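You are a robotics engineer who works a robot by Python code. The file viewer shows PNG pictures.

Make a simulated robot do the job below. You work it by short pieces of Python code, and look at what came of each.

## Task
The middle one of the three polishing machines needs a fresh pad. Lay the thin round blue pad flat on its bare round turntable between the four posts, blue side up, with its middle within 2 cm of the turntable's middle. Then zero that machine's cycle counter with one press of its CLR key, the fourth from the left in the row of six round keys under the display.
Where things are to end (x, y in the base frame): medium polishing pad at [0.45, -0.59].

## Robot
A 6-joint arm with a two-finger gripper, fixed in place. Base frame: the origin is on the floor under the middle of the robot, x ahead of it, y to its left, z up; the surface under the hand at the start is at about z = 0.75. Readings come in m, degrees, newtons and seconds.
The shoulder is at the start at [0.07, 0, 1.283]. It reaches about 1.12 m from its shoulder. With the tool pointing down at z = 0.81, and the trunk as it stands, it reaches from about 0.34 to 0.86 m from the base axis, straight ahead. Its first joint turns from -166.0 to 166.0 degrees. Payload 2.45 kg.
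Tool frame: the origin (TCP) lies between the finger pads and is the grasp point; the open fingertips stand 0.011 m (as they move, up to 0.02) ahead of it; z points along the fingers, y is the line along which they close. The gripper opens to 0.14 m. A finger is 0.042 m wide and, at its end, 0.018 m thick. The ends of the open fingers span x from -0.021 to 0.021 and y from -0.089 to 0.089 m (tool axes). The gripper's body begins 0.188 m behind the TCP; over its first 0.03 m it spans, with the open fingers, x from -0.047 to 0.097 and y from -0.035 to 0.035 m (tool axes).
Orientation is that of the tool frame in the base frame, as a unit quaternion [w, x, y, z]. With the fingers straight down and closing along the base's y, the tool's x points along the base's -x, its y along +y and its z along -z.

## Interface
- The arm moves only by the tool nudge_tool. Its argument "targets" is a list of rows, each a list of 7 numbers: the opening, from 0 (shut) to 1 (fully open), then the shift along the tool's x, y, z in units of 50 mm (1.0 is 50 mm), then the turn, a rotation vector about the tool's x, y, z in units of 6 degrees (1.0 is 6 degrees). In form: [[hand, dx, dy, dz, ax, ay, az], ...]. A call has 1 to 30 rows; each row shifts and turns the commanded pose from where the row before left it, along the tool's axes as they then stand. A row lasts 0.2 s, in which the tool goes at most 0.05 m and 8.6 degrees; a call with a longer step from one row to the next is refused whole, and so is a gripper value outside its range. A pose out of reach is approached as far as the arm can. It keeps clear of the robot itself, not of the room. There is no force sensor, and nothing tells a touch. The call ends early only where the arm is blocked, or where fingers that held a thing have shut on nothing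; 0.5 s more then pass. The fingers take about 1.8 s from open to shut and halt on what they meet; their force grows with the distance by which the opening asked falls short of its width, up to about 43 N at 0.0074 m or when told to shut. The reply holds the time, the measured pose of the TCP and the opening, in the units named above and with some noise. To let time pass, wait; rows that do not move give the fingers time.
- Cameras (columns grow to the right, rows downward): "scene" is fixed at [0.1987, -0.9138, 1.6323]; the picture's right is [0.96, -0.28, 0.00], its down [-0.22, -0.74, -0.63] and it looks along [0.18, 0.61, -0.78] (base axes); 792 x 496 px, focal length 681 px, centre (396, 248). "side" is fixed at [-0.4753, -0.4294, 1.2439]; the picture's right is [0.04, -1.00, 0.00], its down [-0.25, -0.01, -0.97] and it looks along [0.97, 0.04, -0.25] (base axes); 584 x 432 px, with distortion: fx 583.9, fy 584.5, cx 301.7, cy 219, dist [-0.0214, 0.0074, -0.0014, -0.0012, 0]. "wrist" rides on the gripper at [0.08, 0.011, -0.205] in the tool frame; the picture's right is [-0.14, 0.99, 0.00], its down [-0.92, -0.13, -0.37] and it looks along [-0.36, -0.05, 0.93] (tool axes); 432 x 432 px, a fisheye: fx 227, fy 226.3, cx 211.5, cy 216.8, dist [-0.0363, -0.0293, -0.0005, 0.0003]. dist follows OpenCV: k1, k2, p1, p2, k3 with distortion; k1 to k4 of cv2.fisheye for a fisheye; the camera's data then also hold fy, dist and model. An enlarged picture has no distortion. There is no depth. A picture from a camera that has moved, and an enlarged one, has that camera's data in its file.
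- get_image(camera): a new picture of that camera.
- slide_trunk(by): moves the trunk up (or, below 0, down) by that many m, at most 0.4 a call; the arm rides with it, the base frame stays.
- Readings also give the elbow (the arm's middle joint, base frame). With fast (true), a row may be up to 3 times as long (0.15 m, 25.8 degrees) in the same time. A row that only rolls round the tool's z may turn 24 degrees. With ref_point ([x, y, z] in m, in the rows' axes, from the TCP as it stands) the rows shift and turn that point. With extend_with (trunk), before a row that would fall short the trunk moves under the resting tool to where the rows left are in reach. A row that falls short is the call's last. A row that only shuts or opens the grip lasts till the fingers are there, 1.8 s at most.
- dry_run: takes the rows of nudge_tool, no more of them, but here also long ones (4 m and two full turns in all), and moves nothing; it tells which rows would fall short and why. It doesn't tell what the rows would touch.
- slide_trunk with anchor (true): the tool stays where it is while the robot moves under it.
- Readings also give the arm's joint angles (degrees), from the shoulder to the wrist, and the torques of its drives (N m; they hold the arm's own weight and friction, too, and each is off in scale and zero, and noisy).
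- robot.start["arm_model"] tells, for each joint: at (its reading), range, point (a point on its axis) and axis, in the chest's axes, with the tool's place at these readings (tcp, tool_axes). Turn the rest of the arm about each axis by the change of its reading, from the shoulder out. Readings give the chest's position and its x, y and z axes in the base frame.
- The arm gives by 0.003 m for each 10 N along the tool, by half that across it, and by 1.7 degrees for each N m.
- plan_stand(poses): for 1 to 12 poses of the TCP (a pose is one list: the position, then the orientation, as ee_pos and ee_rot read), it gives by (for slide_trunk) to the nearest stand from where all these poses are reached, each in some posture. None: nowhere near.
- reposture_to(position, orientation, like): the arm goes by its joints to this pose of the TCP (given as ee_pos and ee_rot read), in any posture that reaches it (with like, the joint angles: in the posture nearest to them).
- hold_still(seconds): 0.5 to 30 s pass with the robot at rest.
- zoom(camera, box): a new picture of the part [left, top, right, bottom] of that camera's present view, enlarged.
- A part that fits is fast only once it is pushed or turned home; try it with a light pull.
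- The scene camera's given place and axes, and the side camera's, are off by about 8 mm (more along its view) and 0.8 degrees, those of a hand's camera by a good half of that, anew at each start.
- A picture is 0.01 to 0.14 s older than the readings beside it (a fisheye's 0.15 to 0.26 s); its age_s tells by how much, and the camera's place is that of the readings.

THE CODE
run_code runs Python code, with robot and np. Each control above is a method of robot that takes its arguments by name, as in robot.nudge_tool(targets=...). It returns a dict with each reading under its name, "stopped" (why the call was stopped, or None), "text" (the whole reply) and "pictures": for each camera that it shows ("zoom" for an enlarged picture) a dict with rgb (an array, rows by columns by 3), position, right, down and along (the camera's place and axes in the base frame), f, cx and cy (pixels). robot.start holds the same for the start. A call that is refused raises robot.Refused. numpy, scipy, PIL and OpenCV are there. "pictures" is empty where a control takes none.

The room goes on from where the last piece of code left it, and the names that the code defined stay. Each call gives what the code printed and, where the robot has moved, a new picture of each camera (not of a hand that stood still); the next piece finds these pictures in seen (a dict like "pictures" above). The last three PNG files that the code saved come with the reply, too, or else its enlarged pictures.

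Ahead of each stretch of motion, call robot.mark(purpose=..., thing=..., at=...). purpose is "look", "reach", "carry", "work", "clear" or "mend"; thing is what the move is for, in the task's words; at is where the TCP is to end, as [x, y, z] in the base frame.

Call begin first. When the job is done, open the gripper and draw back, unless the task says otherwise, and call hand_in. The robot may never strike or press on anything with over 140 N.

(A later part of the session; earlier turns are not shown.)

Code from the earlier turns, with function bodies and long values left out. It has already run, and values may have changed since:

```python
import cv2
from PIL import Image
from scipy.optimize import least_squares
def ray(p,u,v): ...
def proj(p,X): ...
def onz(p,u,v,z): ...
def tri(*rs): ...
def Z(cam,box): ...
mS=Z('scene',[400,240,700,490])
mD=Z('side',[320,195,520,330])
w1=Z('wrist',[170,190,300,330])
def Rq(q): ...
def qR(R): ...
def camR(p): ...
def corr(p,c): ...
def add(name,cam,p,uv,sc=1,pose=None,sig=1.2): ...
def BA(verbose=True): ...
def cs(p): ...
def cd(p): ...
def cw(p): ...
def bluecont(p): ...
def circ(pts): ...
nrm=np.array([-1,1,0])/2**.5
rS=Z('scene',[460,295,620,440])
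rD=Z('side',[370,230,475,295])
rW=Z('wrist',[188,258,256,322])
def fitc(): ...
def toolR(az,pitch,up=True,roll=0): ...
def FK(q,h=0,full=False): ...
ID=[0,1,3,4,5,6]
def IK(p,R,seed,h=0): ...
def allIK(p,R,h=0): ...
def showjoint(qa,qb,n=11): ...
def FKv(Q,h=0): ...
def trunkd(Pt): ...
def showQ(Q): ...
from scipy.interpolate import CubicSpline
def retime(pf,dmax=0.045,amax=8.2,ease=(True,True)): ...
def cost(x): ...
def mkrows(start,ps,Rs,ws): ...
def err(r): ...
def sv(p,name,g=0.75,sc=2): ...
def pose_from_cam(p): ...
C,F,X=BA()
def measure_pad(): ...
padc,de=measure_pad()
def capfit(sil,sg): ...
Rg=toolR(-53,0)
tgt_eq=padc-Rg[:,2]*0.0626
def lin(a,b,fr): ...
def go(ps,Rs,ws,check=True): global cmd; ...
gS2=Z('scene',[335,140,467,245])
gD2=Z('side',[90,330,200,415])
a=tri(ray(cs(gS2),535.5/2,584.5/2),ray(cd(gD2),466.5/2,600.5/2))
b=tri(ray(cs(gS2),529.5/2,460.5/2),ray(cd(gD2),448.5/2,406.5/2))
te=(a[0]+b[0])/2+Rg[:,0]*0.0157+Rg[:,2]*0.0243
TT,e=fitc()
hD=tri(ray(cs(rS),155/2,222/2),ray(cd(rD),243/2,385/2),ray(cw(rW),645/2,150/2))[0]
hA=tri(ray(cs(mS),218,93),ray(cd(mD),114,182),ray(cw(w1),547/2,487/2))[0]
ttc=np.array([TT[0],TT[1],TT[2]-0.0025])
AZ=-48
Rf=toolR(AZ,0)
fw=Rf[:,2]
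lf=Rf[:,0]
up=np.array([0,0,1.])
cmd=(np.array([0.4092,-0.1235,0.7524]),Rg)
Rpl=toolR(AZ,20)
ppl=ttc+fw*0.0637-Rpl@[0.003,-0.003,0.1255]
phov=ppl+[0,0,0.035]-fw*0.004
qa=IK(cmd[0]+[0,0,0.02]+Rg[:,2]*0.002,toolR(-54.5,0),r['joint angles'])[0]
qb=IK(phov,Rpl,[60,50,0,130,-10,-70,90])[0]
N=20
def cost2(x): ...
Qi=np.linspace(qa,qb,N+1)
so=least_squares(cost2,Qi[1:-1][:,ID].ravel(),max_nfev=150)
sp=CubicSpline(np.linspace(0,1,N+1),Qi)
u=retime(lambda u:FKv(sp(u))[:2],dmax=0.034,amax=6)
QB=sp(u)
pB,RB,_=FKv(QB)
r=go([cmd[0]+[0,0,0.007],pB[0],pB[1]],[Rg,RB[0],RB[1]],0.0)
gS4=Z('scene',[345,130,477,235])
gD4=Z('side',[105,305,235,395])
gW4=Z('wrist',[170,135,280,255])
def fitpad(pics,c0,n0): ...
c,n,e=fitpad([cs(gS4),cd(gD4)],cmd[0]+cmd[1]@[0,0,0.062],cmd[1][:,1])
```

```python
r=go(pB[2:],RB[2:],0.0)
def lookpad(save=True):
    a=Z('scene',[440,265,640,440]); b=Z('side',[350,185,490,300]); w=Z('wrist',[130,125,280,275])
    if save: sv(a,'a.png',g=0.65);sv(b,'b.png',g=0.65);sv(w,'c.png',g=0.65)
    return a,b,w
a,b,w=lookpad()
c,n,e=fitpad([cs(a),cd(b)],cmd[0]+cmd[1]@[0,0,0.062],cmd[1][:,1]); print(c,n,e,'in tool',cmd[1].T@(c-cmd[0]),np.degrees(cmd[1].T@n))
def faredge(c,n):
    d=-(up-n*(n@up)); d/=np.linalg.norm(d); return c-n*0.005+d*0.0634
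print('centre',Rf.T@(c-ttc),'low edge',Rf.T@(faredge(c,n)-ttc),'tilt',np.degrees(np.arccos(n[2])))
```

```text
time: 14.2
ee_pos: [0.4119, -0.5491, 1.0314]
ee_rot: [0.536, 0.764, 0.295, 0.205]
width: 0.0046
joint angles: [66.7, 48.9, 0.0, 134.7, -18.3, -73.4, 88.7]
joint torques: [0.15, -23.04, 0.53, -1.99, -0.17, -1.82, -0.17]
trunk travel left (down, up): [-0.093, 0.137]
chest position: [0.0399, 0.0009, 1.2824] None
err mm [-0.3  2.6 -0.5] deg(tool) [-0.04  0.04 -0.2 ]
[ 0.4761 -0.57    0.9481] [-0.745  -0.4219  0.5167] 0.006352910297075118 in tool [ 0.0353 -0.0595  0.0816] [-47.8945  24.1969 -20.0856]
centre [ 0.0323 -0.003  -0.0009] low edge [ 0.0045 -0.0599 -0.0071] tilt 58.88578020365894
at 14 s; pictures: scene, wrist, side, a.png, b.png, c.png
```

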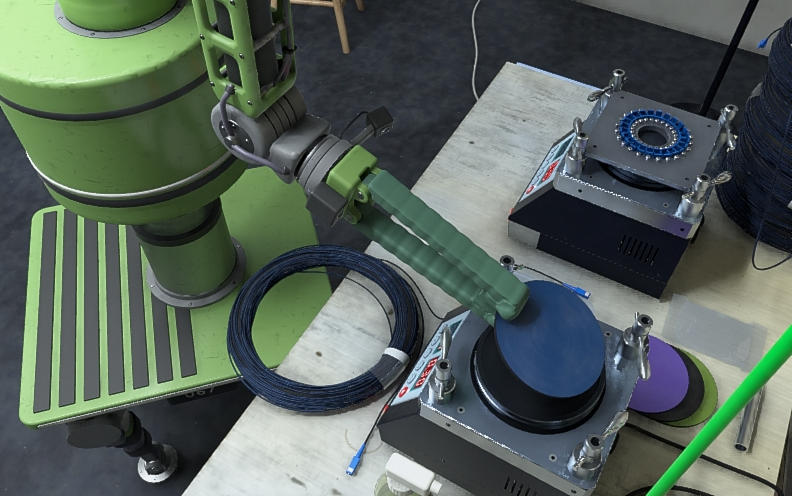

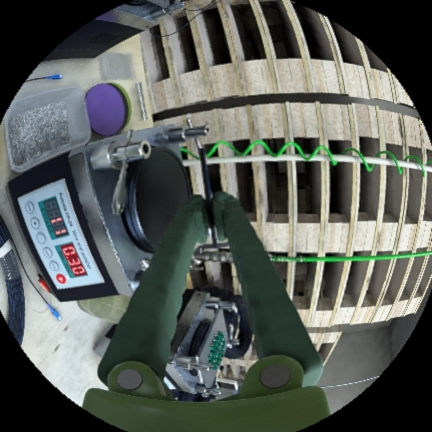

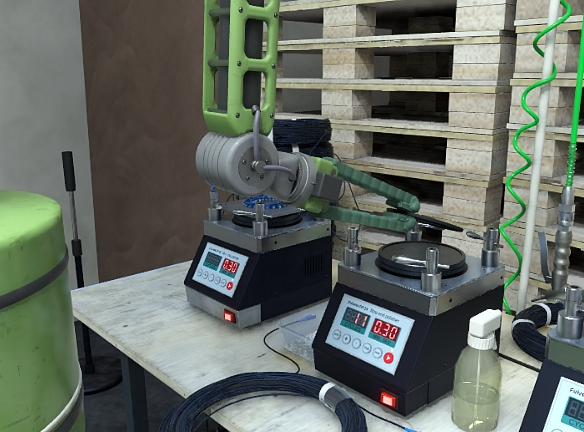

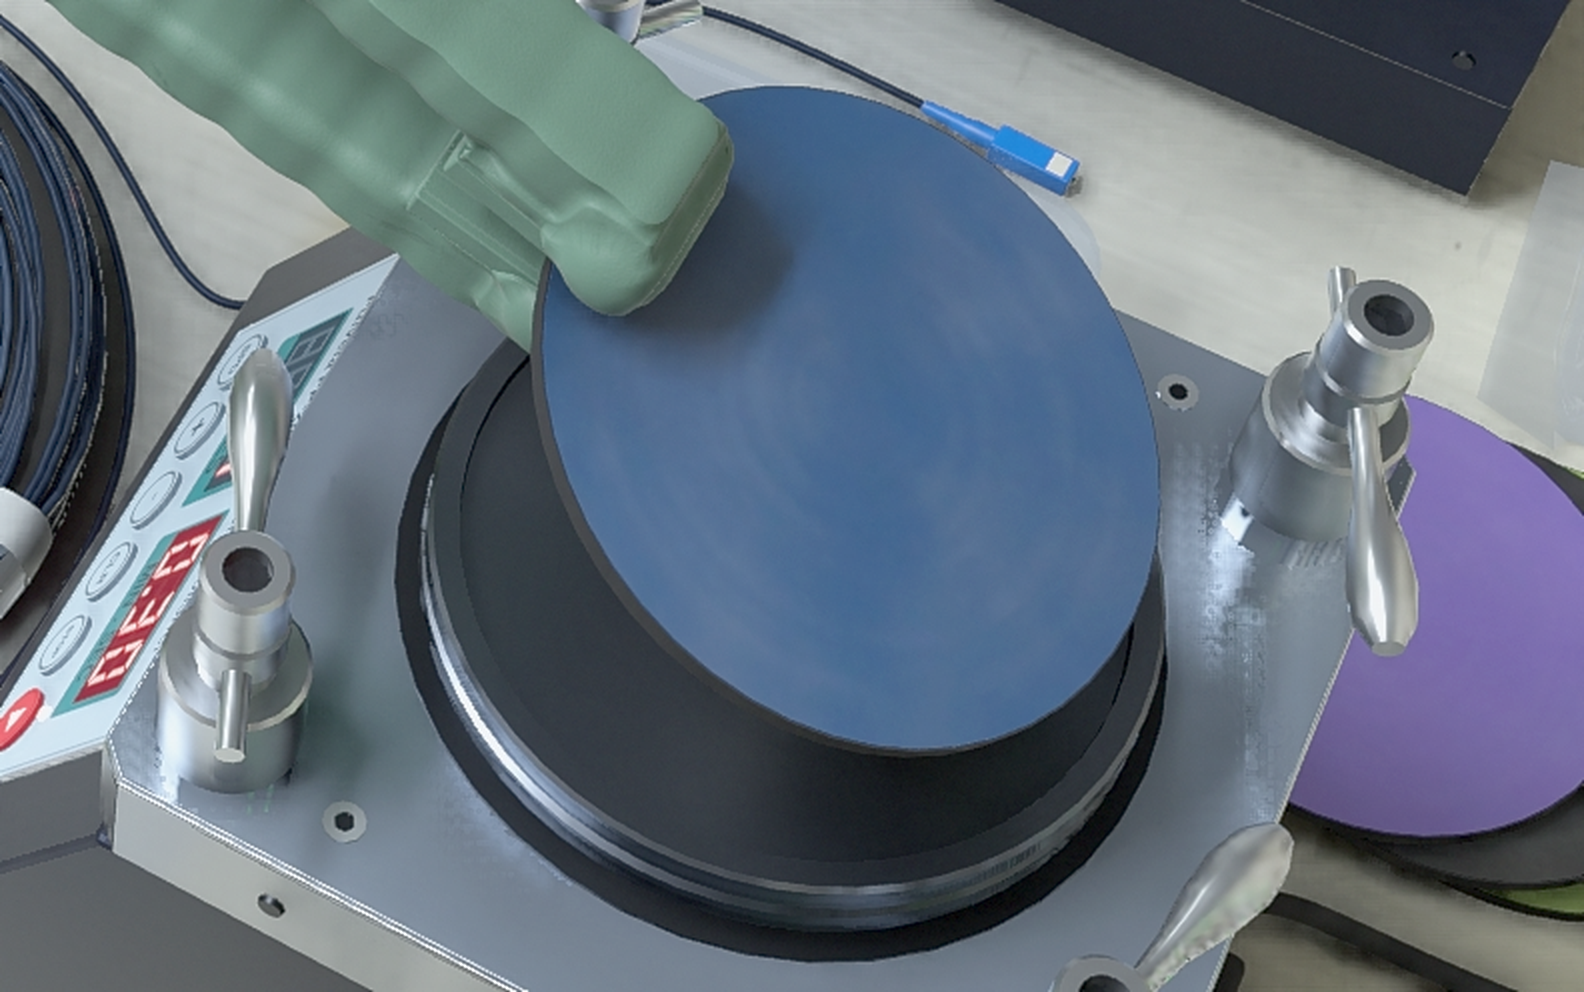

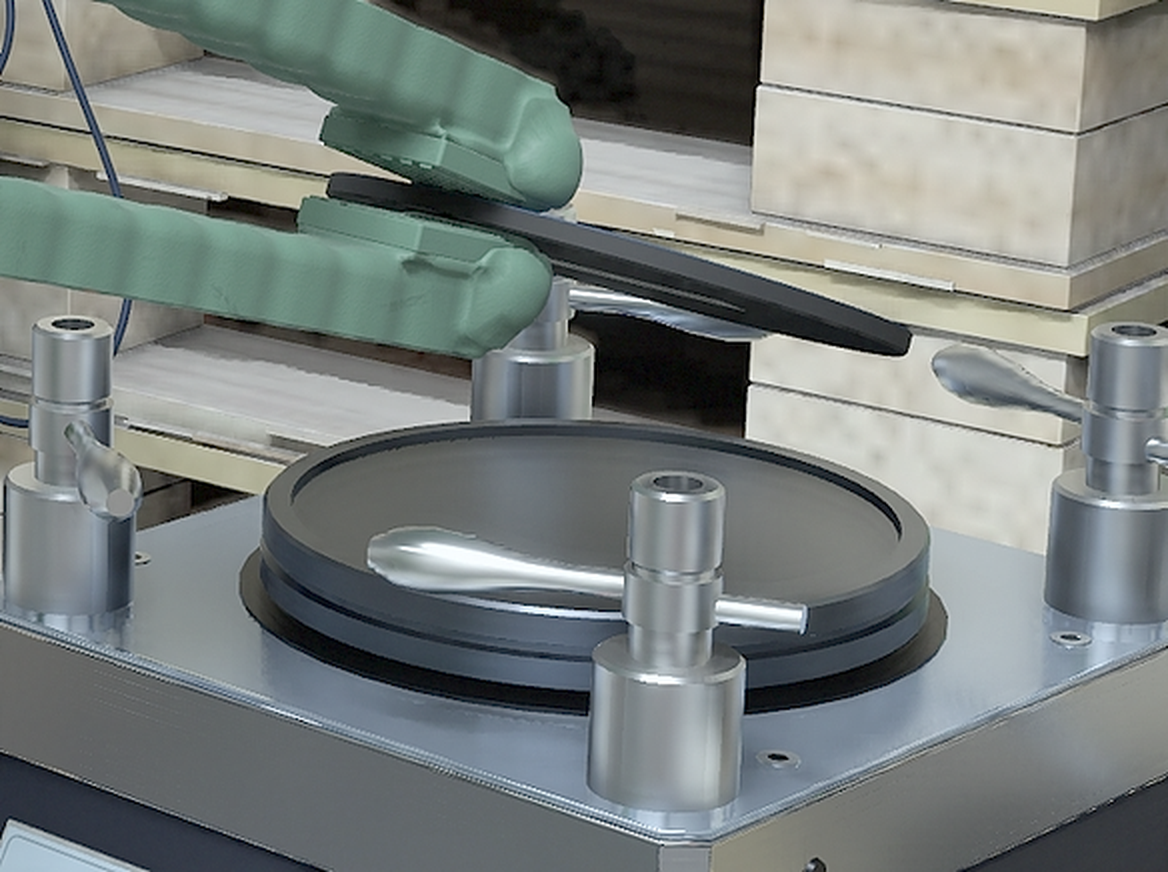

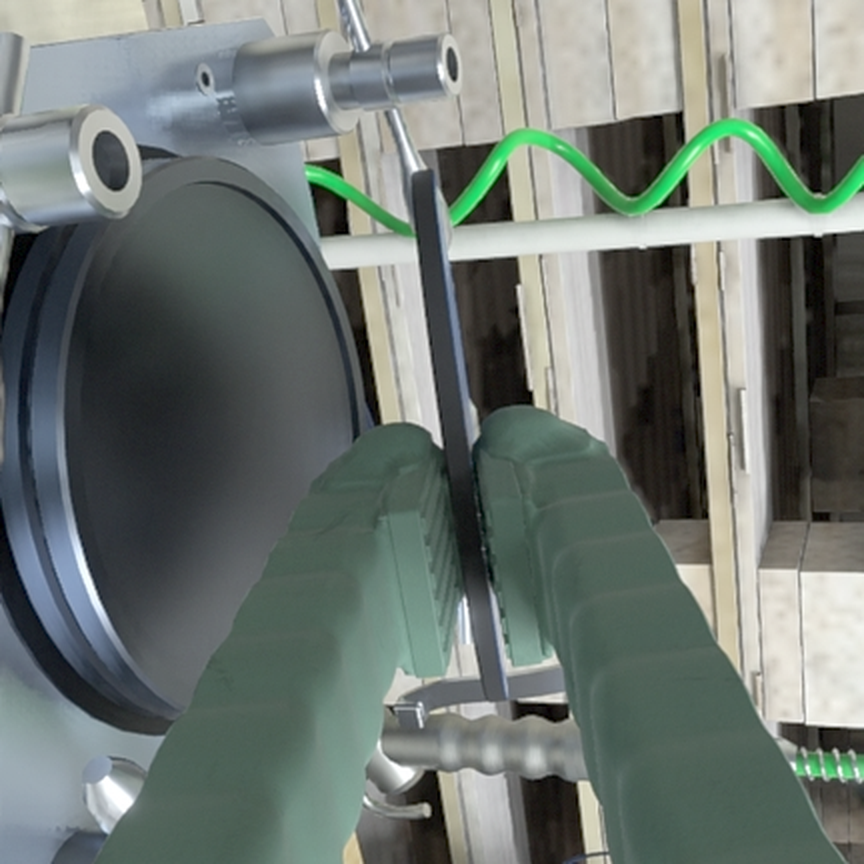

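```python
def circle3(c,n,rad=0.0633,k=1440):
    e1=np.cross(n,[1,0,0]);e1/=np.linalg.norm(e1);e2=np.cross(n,e1);t=np.linspace(0,2*np.pi,k)
    return c+rad*(np.outer(np.cos(t),e1)+np.outer(np.sin(t),e2))
def fitpad2(pS,extra,c0,n0):
    ct=bluecont(pS)[::4]; rr=[ray(pS,*uv) for uv in ct]; O=np.array([o for o,d in rr]);D=np.array([d for o,d in rr])
    keep=np.ones(len(O),bool)
    def f(x,all_=False):
        n=np.array([x[3],x[4],1.]);n/=np.linalg.norm(n)
        t=((x[:3]-O)@n)/(D@n); e=np.linalg.norm(O+D*t[:,None]-x[:3],axis=1)-0.0632
        if all_: return e
        out=list(e[keep])
        for p,uv,off in extra:
            o,d=ray(p,(uv[0]+.5)/2,(uv[1]+.5)/2); cr=np.cross(circle3(x[:3]-n*off,n)-o,d); out+=list(5*cr[np.argmin(np.linalg.norm(cr,axis=1))])
        return out
    x=np.array([*c0,n0[0]/n0[2],n0[1]/n0[2]])
    for th in (0.005,0.002,0.0008,0.0005):
        keep=np.abs(f(x,True))<th
        so=least_squares(f,x,x_scale=[.001,.001,.001,.02,.02]); x=so.x
    n=np.array([x[3],x[4],1.]);n/=np.linalg.norm(n); return x[:3],n,(np.std(so.fun),keep.mean())
c,n,e=fitpad2(cs(a),[(cd(b),(329,185),0.0025),(cd(b),(910,341),0.0025)],cmd[0]+cmd[1]@[0.004,0.0,0.061],cmd[1][:,1])
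print(c,n,e,'in tool',cmd[1].T@(c-cmd[0]),np.degrees(cmd[1].T@n))
print('centre',Rf.T@(c-ttc),'low edge',Rf.T@(faredge(c,n)-ttc),'tilt',np.degrees(np.arccos(n[2])))
lo=tri(ray(cs(a),420/2,197/2),ray(cd(b),421/2,229/2)); hi=tri(ray(cs(a),443/2,172/2),ray(cd(b),436/2,167/2)); print(lo,hi)
te=(lo[0]+hi[0])/2+cmd[1][:,0]*0.0157+cmd[1][:,2]*0.0243; print(te,te-cmd[0],cmd[1].T@(c-te))
# overlay of the fitted rim
im=(255*(a['rgb']/255.)**0.6).astype(np.uint8); im=cv2.resize(im,None,fx=2,fy=2,interpolation=cv2.INTER_CUBIC)
for P3,col in ((circle3(ttc+[0,0,0.0025],up,TT[3],90),(255,0,0)),(circle3(c,n,k=90),(255,255,0))):
    for u_,v_ in proj(cs(a),P3): cv2.circle(im,(int(u_*2),int(v_*2)),1,col,-1)
Image.fromarray(im).save('a.png')
im=(255*(b['rgb']/255.)**0.6).astype(np.uint8); im=cv2.resize(im,None,fx=2,fy=2,interpolation=cv2.INTER_CUBIC)
for P3,col in ((circle3(ttc+[0,0,0.0025],up,TT[3],90),(255,0,0)),(circle3(c,n,k=90),(255,255,0))):
    for u_,v_ in proj(cd(b),P3): cv2.circle(im,(int(u_*2),int(v_*2)),1,col,-1)
Image.fromarray(im).save('b.png')
```

```text
[ 0.4536 -0.5949  1.0114] [ 0.2415 -0.2671  0.9329] (np.float64(0.00020711618642249924), np.float64(0.49859154929577465)) in tool [0.0019 0.0012 0.0632] [ 0.04   57.2851  1.1059]
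centre [-0.0011  0.0603  0.0025] low edge [-0.001   0.0328  0.0599] tilt 21.106008939132604
(array([ 0.3851, -0.5432,  1.0331]), [9.918692640289088e-05, 9.918692640290289e-05]) (array([ 0.3872, -0.5463,  1.0452]), [0.0002311596241877195, 0.00023115962418754035])
[ 0.4131 -0.5512  1.0309] [ 0.0009  0.0005 -0.001 ] [0.0009 0.0021 0.0626]
at 14 s; pictures: a.png, b.png
```

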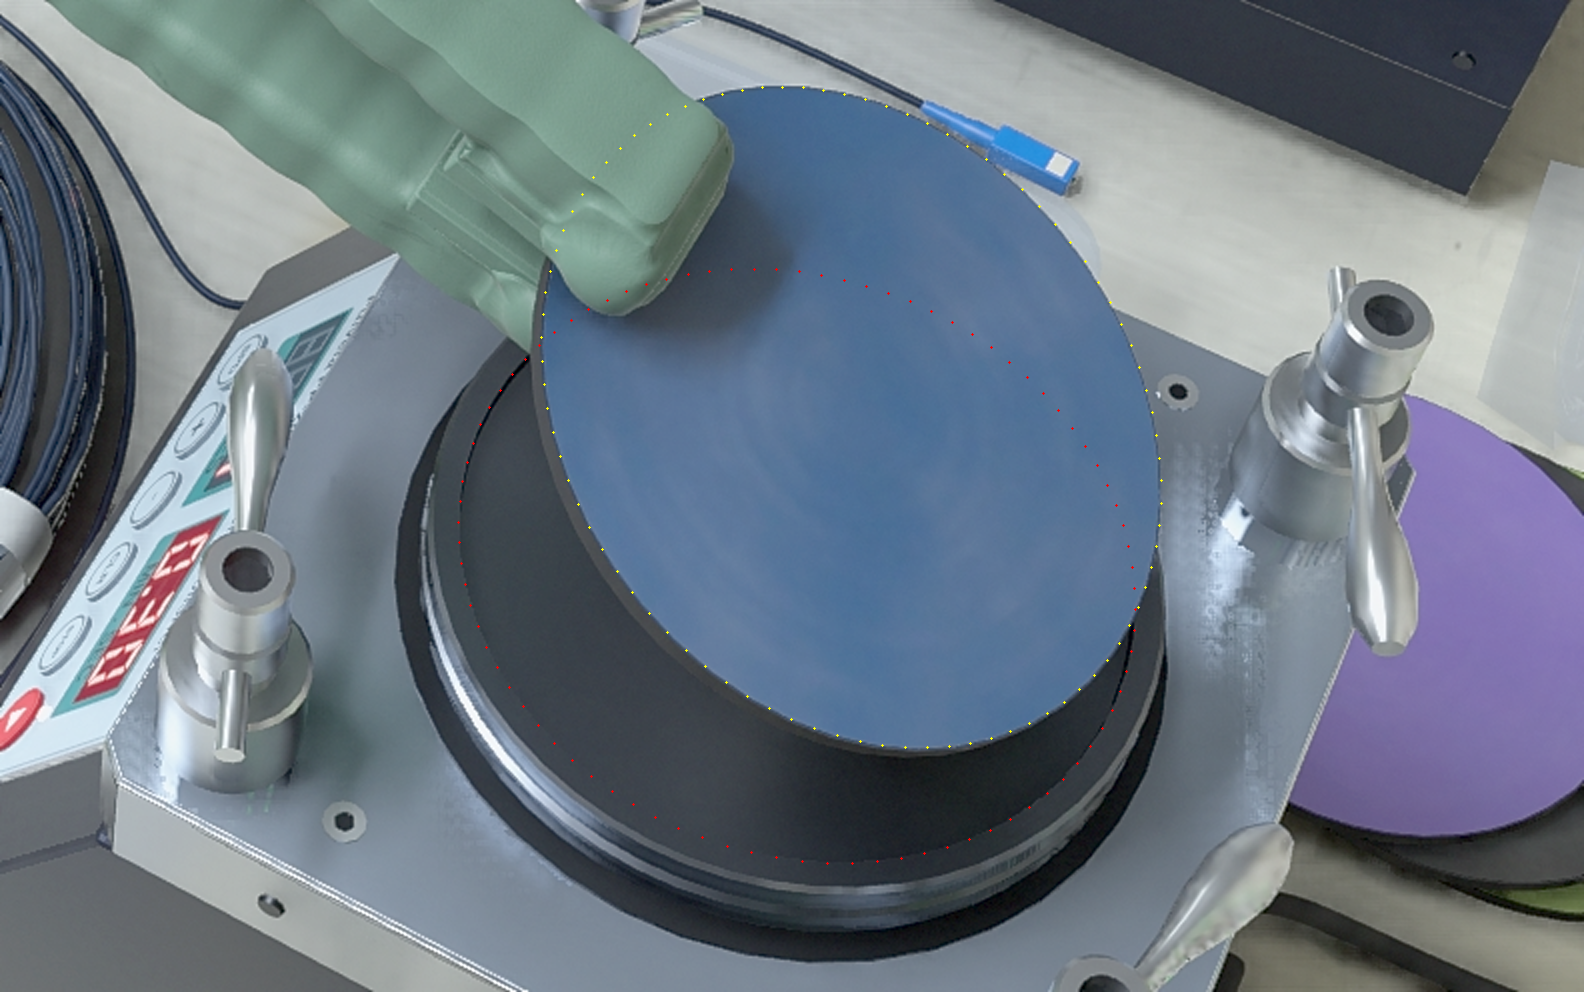

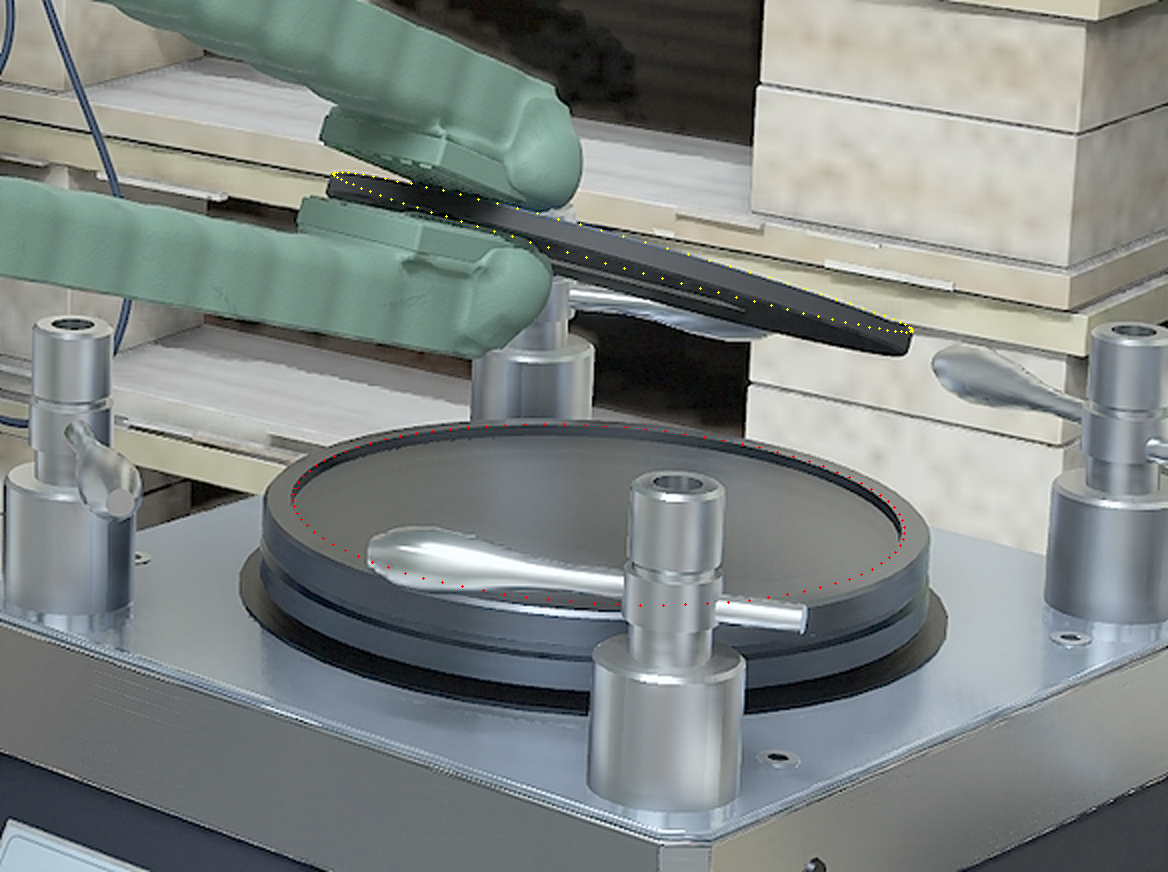

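```python
eqoff=te-cmd[0]
d=ttc+fw*0.0637+up*0.0002-faredge(c,n)
ps,Rs=lin(cmd,(cmd[0]+d,cmd[1]),[0.25,0.6,0.85,0.96,1])
r=go(ps,Rs,0.0)
a,b,w=lookpad()
```

```text
time: 15.3
ee_pos: [0.4174, -0.5527, 1.0003]
ee_rot: [0.538, 0.763, 0.294, 0.205]
width: 0.0046
joint angles: [66.2, 54.2, 0.0, 132.0, -17.6, -76.2, 87.8]
joint torques: [0.27, -23.44, 0.82, -1.06, -0.17, -1.64, -0.17]
trunk travel left (down, up): [-0.093, 0.137]
chest position: [0.04, 0.001, 1.2824] None
err mm [1.9 1.2 1. ] deg(tool) [-0.3  -0.06 -0.19]
at 15 s; pictures: scene, wrist, side, a.png, b.png, c.png
```

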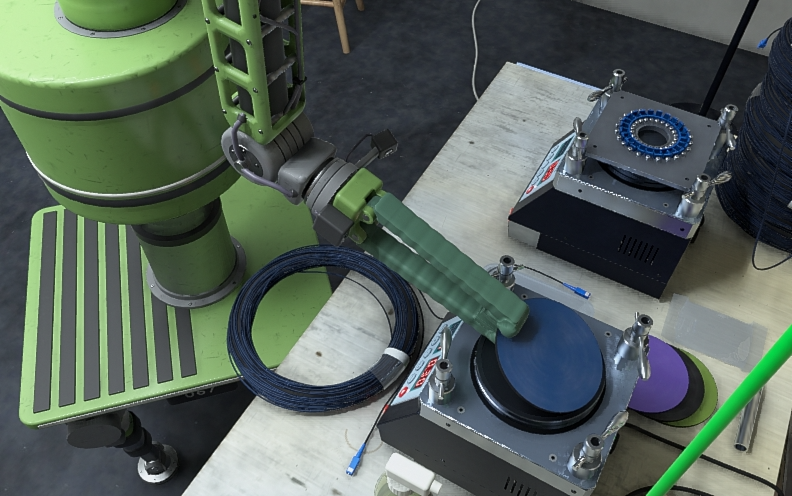

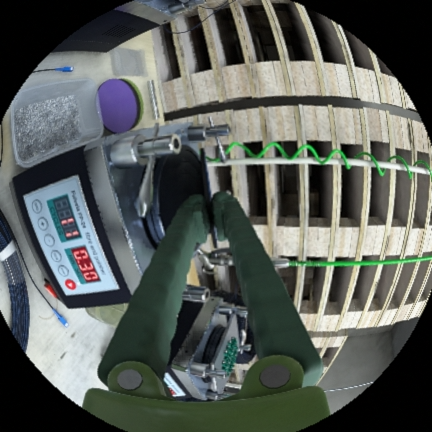

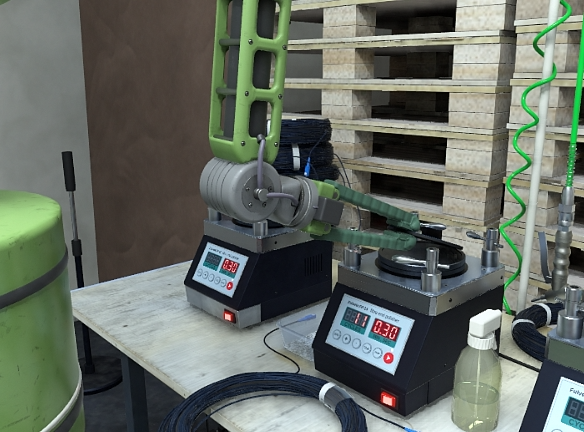

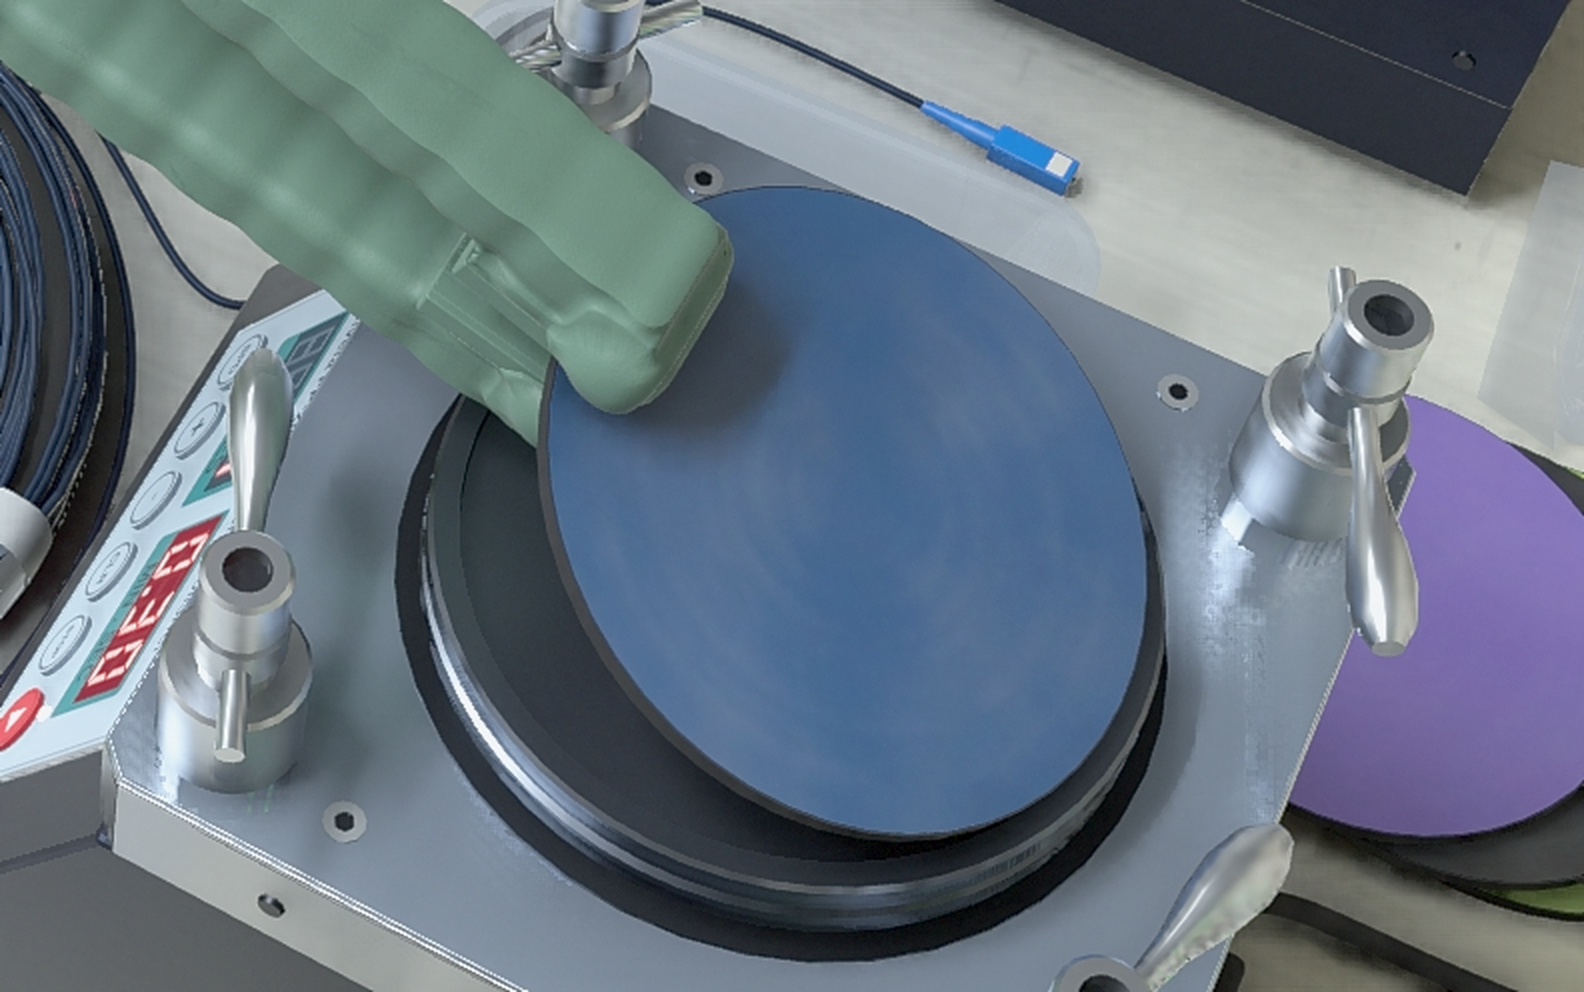

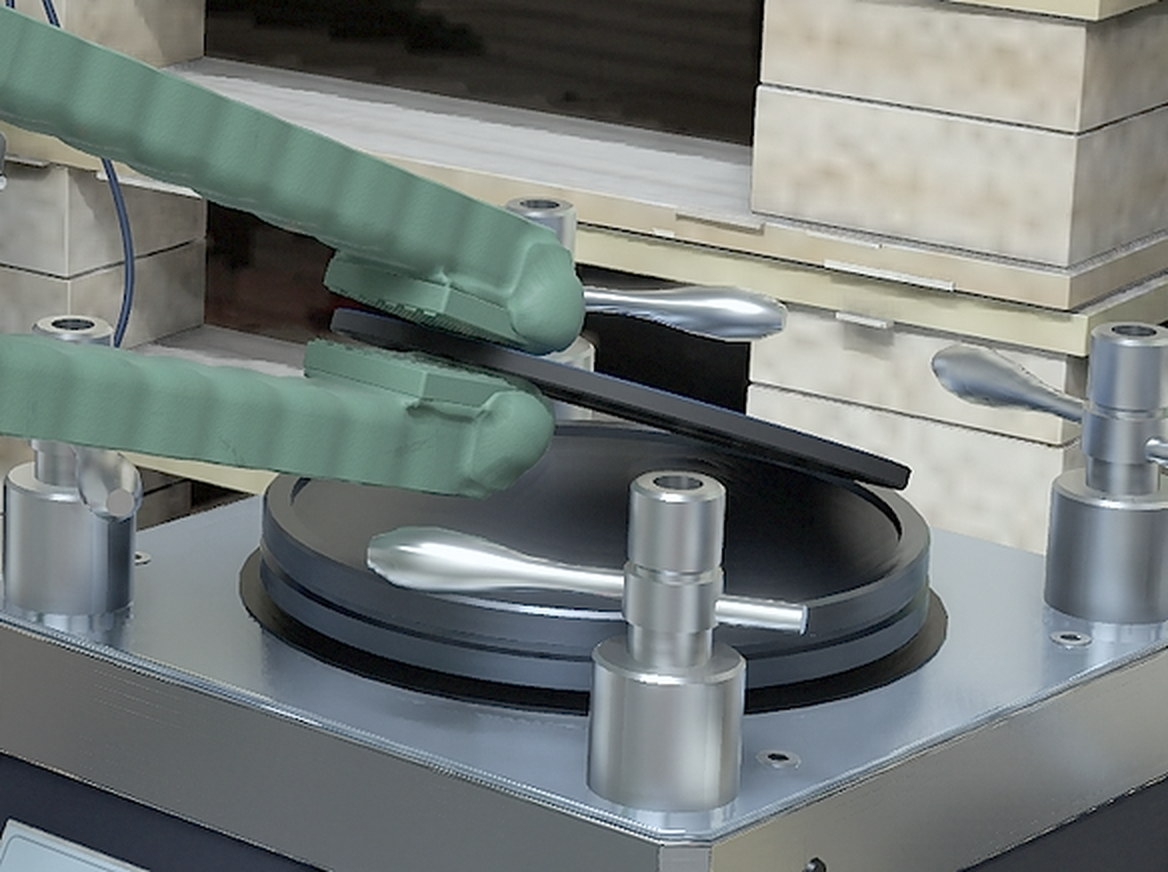

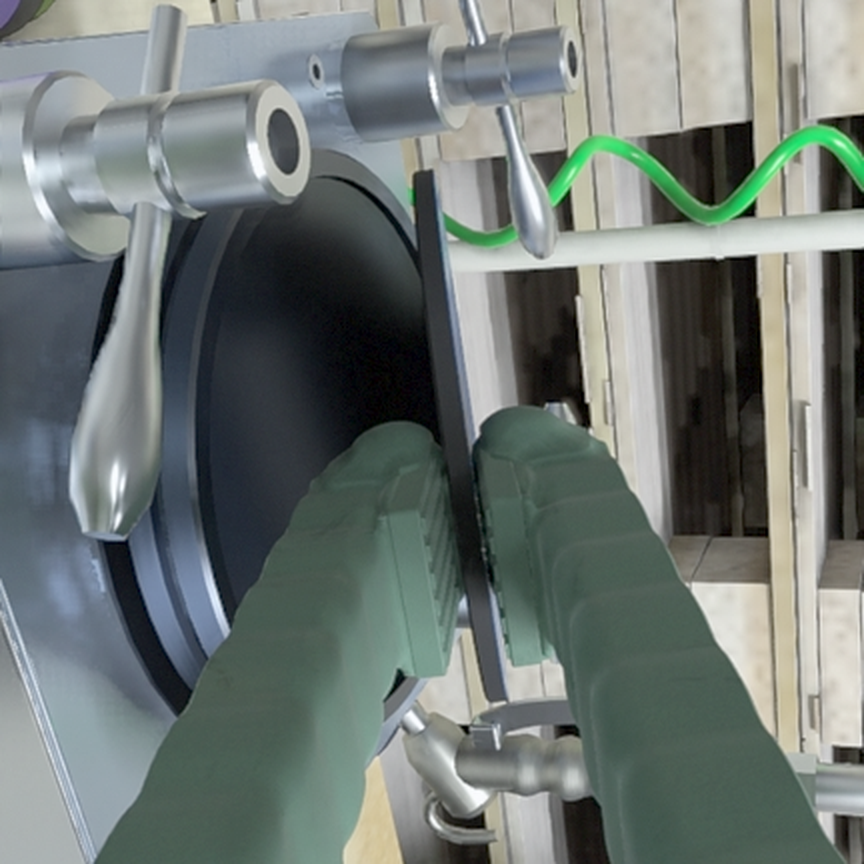

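```python
c,n,e=fitpad2(cs(a),[(cd(b),(332,320),0.0025),(cd(b),(909,478),0.0025)],cmd[0]+cmd[1]@[0.002,0.001,0.063],n)
print(c,n,e,'in tool',cmd[1].T@(c-cmd[0]),np.degrees(cmd[1].T@n))
print('centre',Rf.T@(c-ttc),'low edge',Rf.T@(faredge(c,n)-ttc),'tilt',np.degrees(np.arccos(n[2])))
lo=tri(ray(cs(a),428/2,297/2),ray(cd(b),427/2,376/2)); hi=tri(ray(cs(a),450/2,273/2),ray(cd(b),441/2,314/2)); print(lo,hi)
te=(lo[0]+hi[0])/2+cmd[1][:,0]*0.0157+cmd[1][:,2]*0.0243; print(te,te-cmd[0],cmd[1].T@(c-te))
eqoff=te-cmd[0]
# finger model (lower finger, tool y,z) : rigid turn about its pivot
def fing(wd):
    # capsule centre and slope of the gripping face
    y=wd/2+0.0103; z=np.interp(wd,[0,0.03,0.055,0.14],[0.0092,0.0087,0.0075,0.001]); return y,z,np.interp(wd,[0,0.055,0.14],[-7.5,0,12])
print('capsule',Rf.T@(te+cmd[1]@[0,-fing(0.0046)[0],fing(0.0046)[1]]-ttc))
print('near edge',Rf.T@(2*(c-n*0.005)-faredge(c,n)-ttc))
e1=Z('side',[430,225,490,270]); e2=Z('side',[375,210,445,262]); sv(e1,'a.png',g=0.55); sv(e2,'b.png',g=0.55)
```

```text
[ 0.4577 -0.5972  0.9798] [ 0.2405 -0.266   0.9335] (np.float64(0.00034030858835284517), np.float64(0.7254098360655737)) in tool [0.0024 0.0024 0.0635] [ 0.0385 57.2868  1.0146]
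centre [0.0004 0.0287 0.0071] low edge [0.0005 0.0013 0.0645] tilt 21.01473555800487
(array([ 0.3888, -0.5459,  1.0017]), [0.000234549425415697, 0.00023454942541588987]) (array([ 0.3909, -0.5488,  1.0139]), [9.544510668517864e-05, 9.544510668494651e-05])
[ 0.4168 -0.5538  0.9995] [0.0013 0.0001 0.0002] [0.0014 0.0019 0.0628]
capsule [-0.001   0.0334 -0.0483]
near edge [ 0.0003  0.0468 -0.0539]
at 15 s; pictures: a.png, b.png
```

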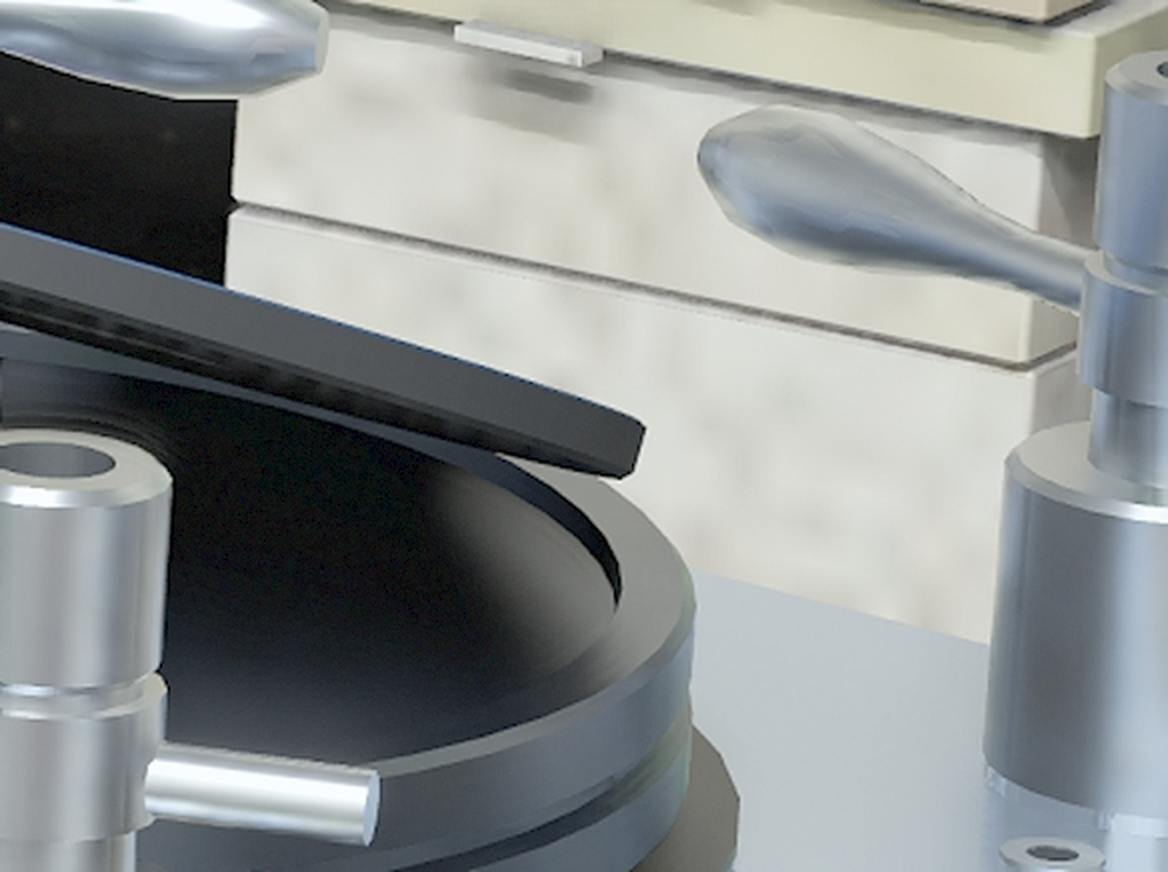

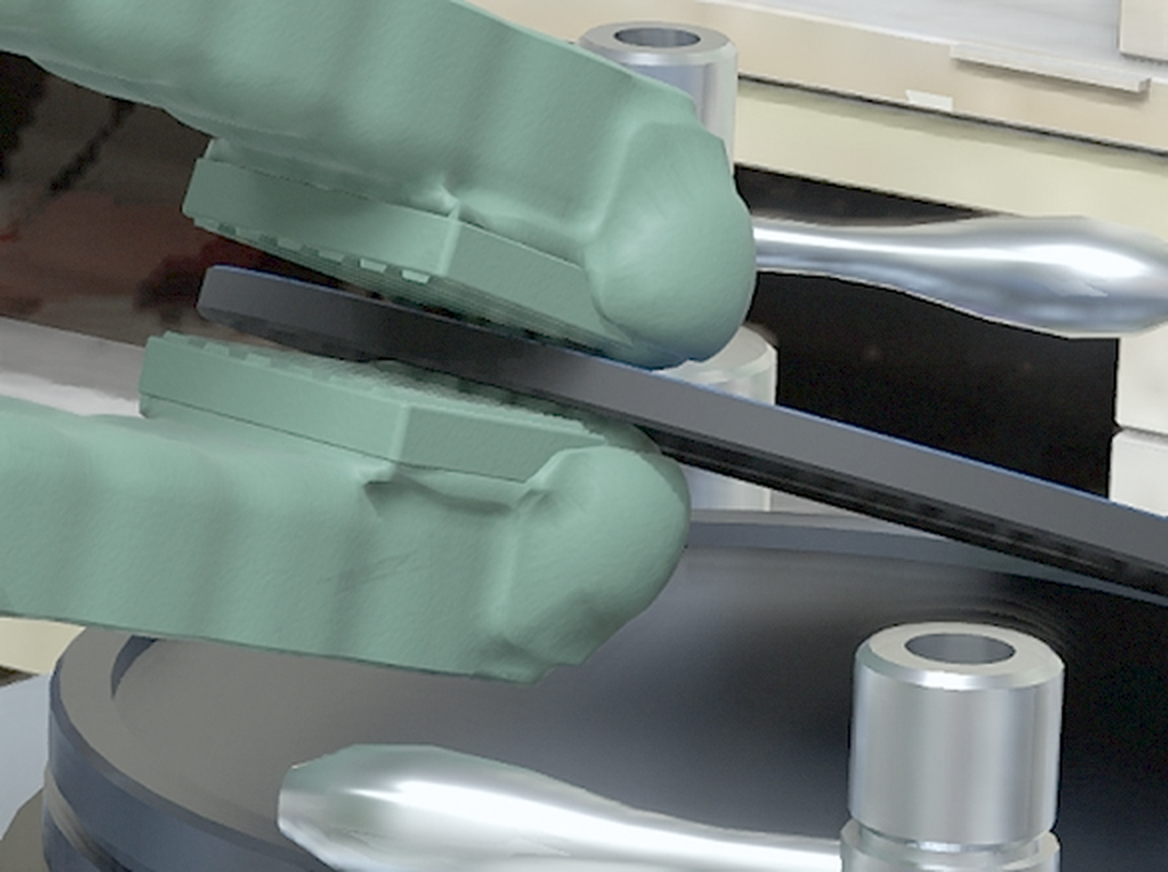

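```python
def poseK(sK,zK,pitch,wd=0.03,left=-0.001):
    R=toolR(AZ,pitch); y,z,_=fing(wd)
    return ttc+fw*sK+up*zK+lf*left-R@[0,-y,z]-eqoff,R
def Kfor(Ez,sig,pitch,wd=0.03):
    be=np.radians(pitch+fing(wd)[2]); Es=0.0640-np.sqrt(0.1268**2-Ez**2)
    return Es-0.0103*np.sin(be)+sig*np.cos(be),Ez-0.0103*np.cos(be)-sig*np.sin(be)
ps=[cmd[0]];Rs=[cmd[1]]
for f in (0.12,0.35,0.62,0.86,1):
    pt=20+26*f; K=Kfor(0.034-0.003*f,0.010,pt); p,R=poseK(*K,pt); ps.append(p);Rs.append(R); print(K,p-cmd[0])
print(IK(ps[-1],Rs[-1],r['joint angles']))
r=go(ps,Rs,0.03)
a,b,w=lookpad()
```

```text
(np.float64(-0.05231611290165177), np.float64(0.020570769568066083)) [ 0.0014 -0.0016 -0.0011]
(np.float64(-0.05389777556812685), np.float64(0.01933303699851774)) [ 0.0022 -0.0025 -0.0027]
(np.float64(-0.05581116922332661), np.float64(0.01806949323705986)) [ 0.0031 -0.0035 -0.0047]
(np.float64(-0.05754381794649094), np.float64(0.01712330274077999)) [ 0.0037 -0.0042 -0.0067]
(np.float64(-0.05856076049977066), np.float64(0.016649502231209954)) [ 0.0041 -0.0046 -0.0079]
(array([ 62.9977,  39.3963,   0.    , 124.1133, -22.2702, -28.3341,  98.9031]), np.float64(1.9782751961653976e-15))
time: 17.6
ee_pos: [0.4195, -0.5563, 0.9916]
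ee_rot: [0.35, 0.865, 0.335, 0.134]
width: 0.0299
joint angles: [62.9, 39.4, 0.0, 124.4, -22.1, -28.7, 98.6]
joint torques: [-0.2, -22.51, 0.76, -5.4, 0.08, -1.62, -0.22]
trunk travel left (down, up): [-0.093, 0.137]
chest position: [0.0399, 0.0011, 1.2824] None
err mm [-0.1  2.2  0.2] deg(tool) [ 0.    0.08 -0.31]
at 18 s; pictures: scene, wrist, side, a.png, b.png, c.png
```

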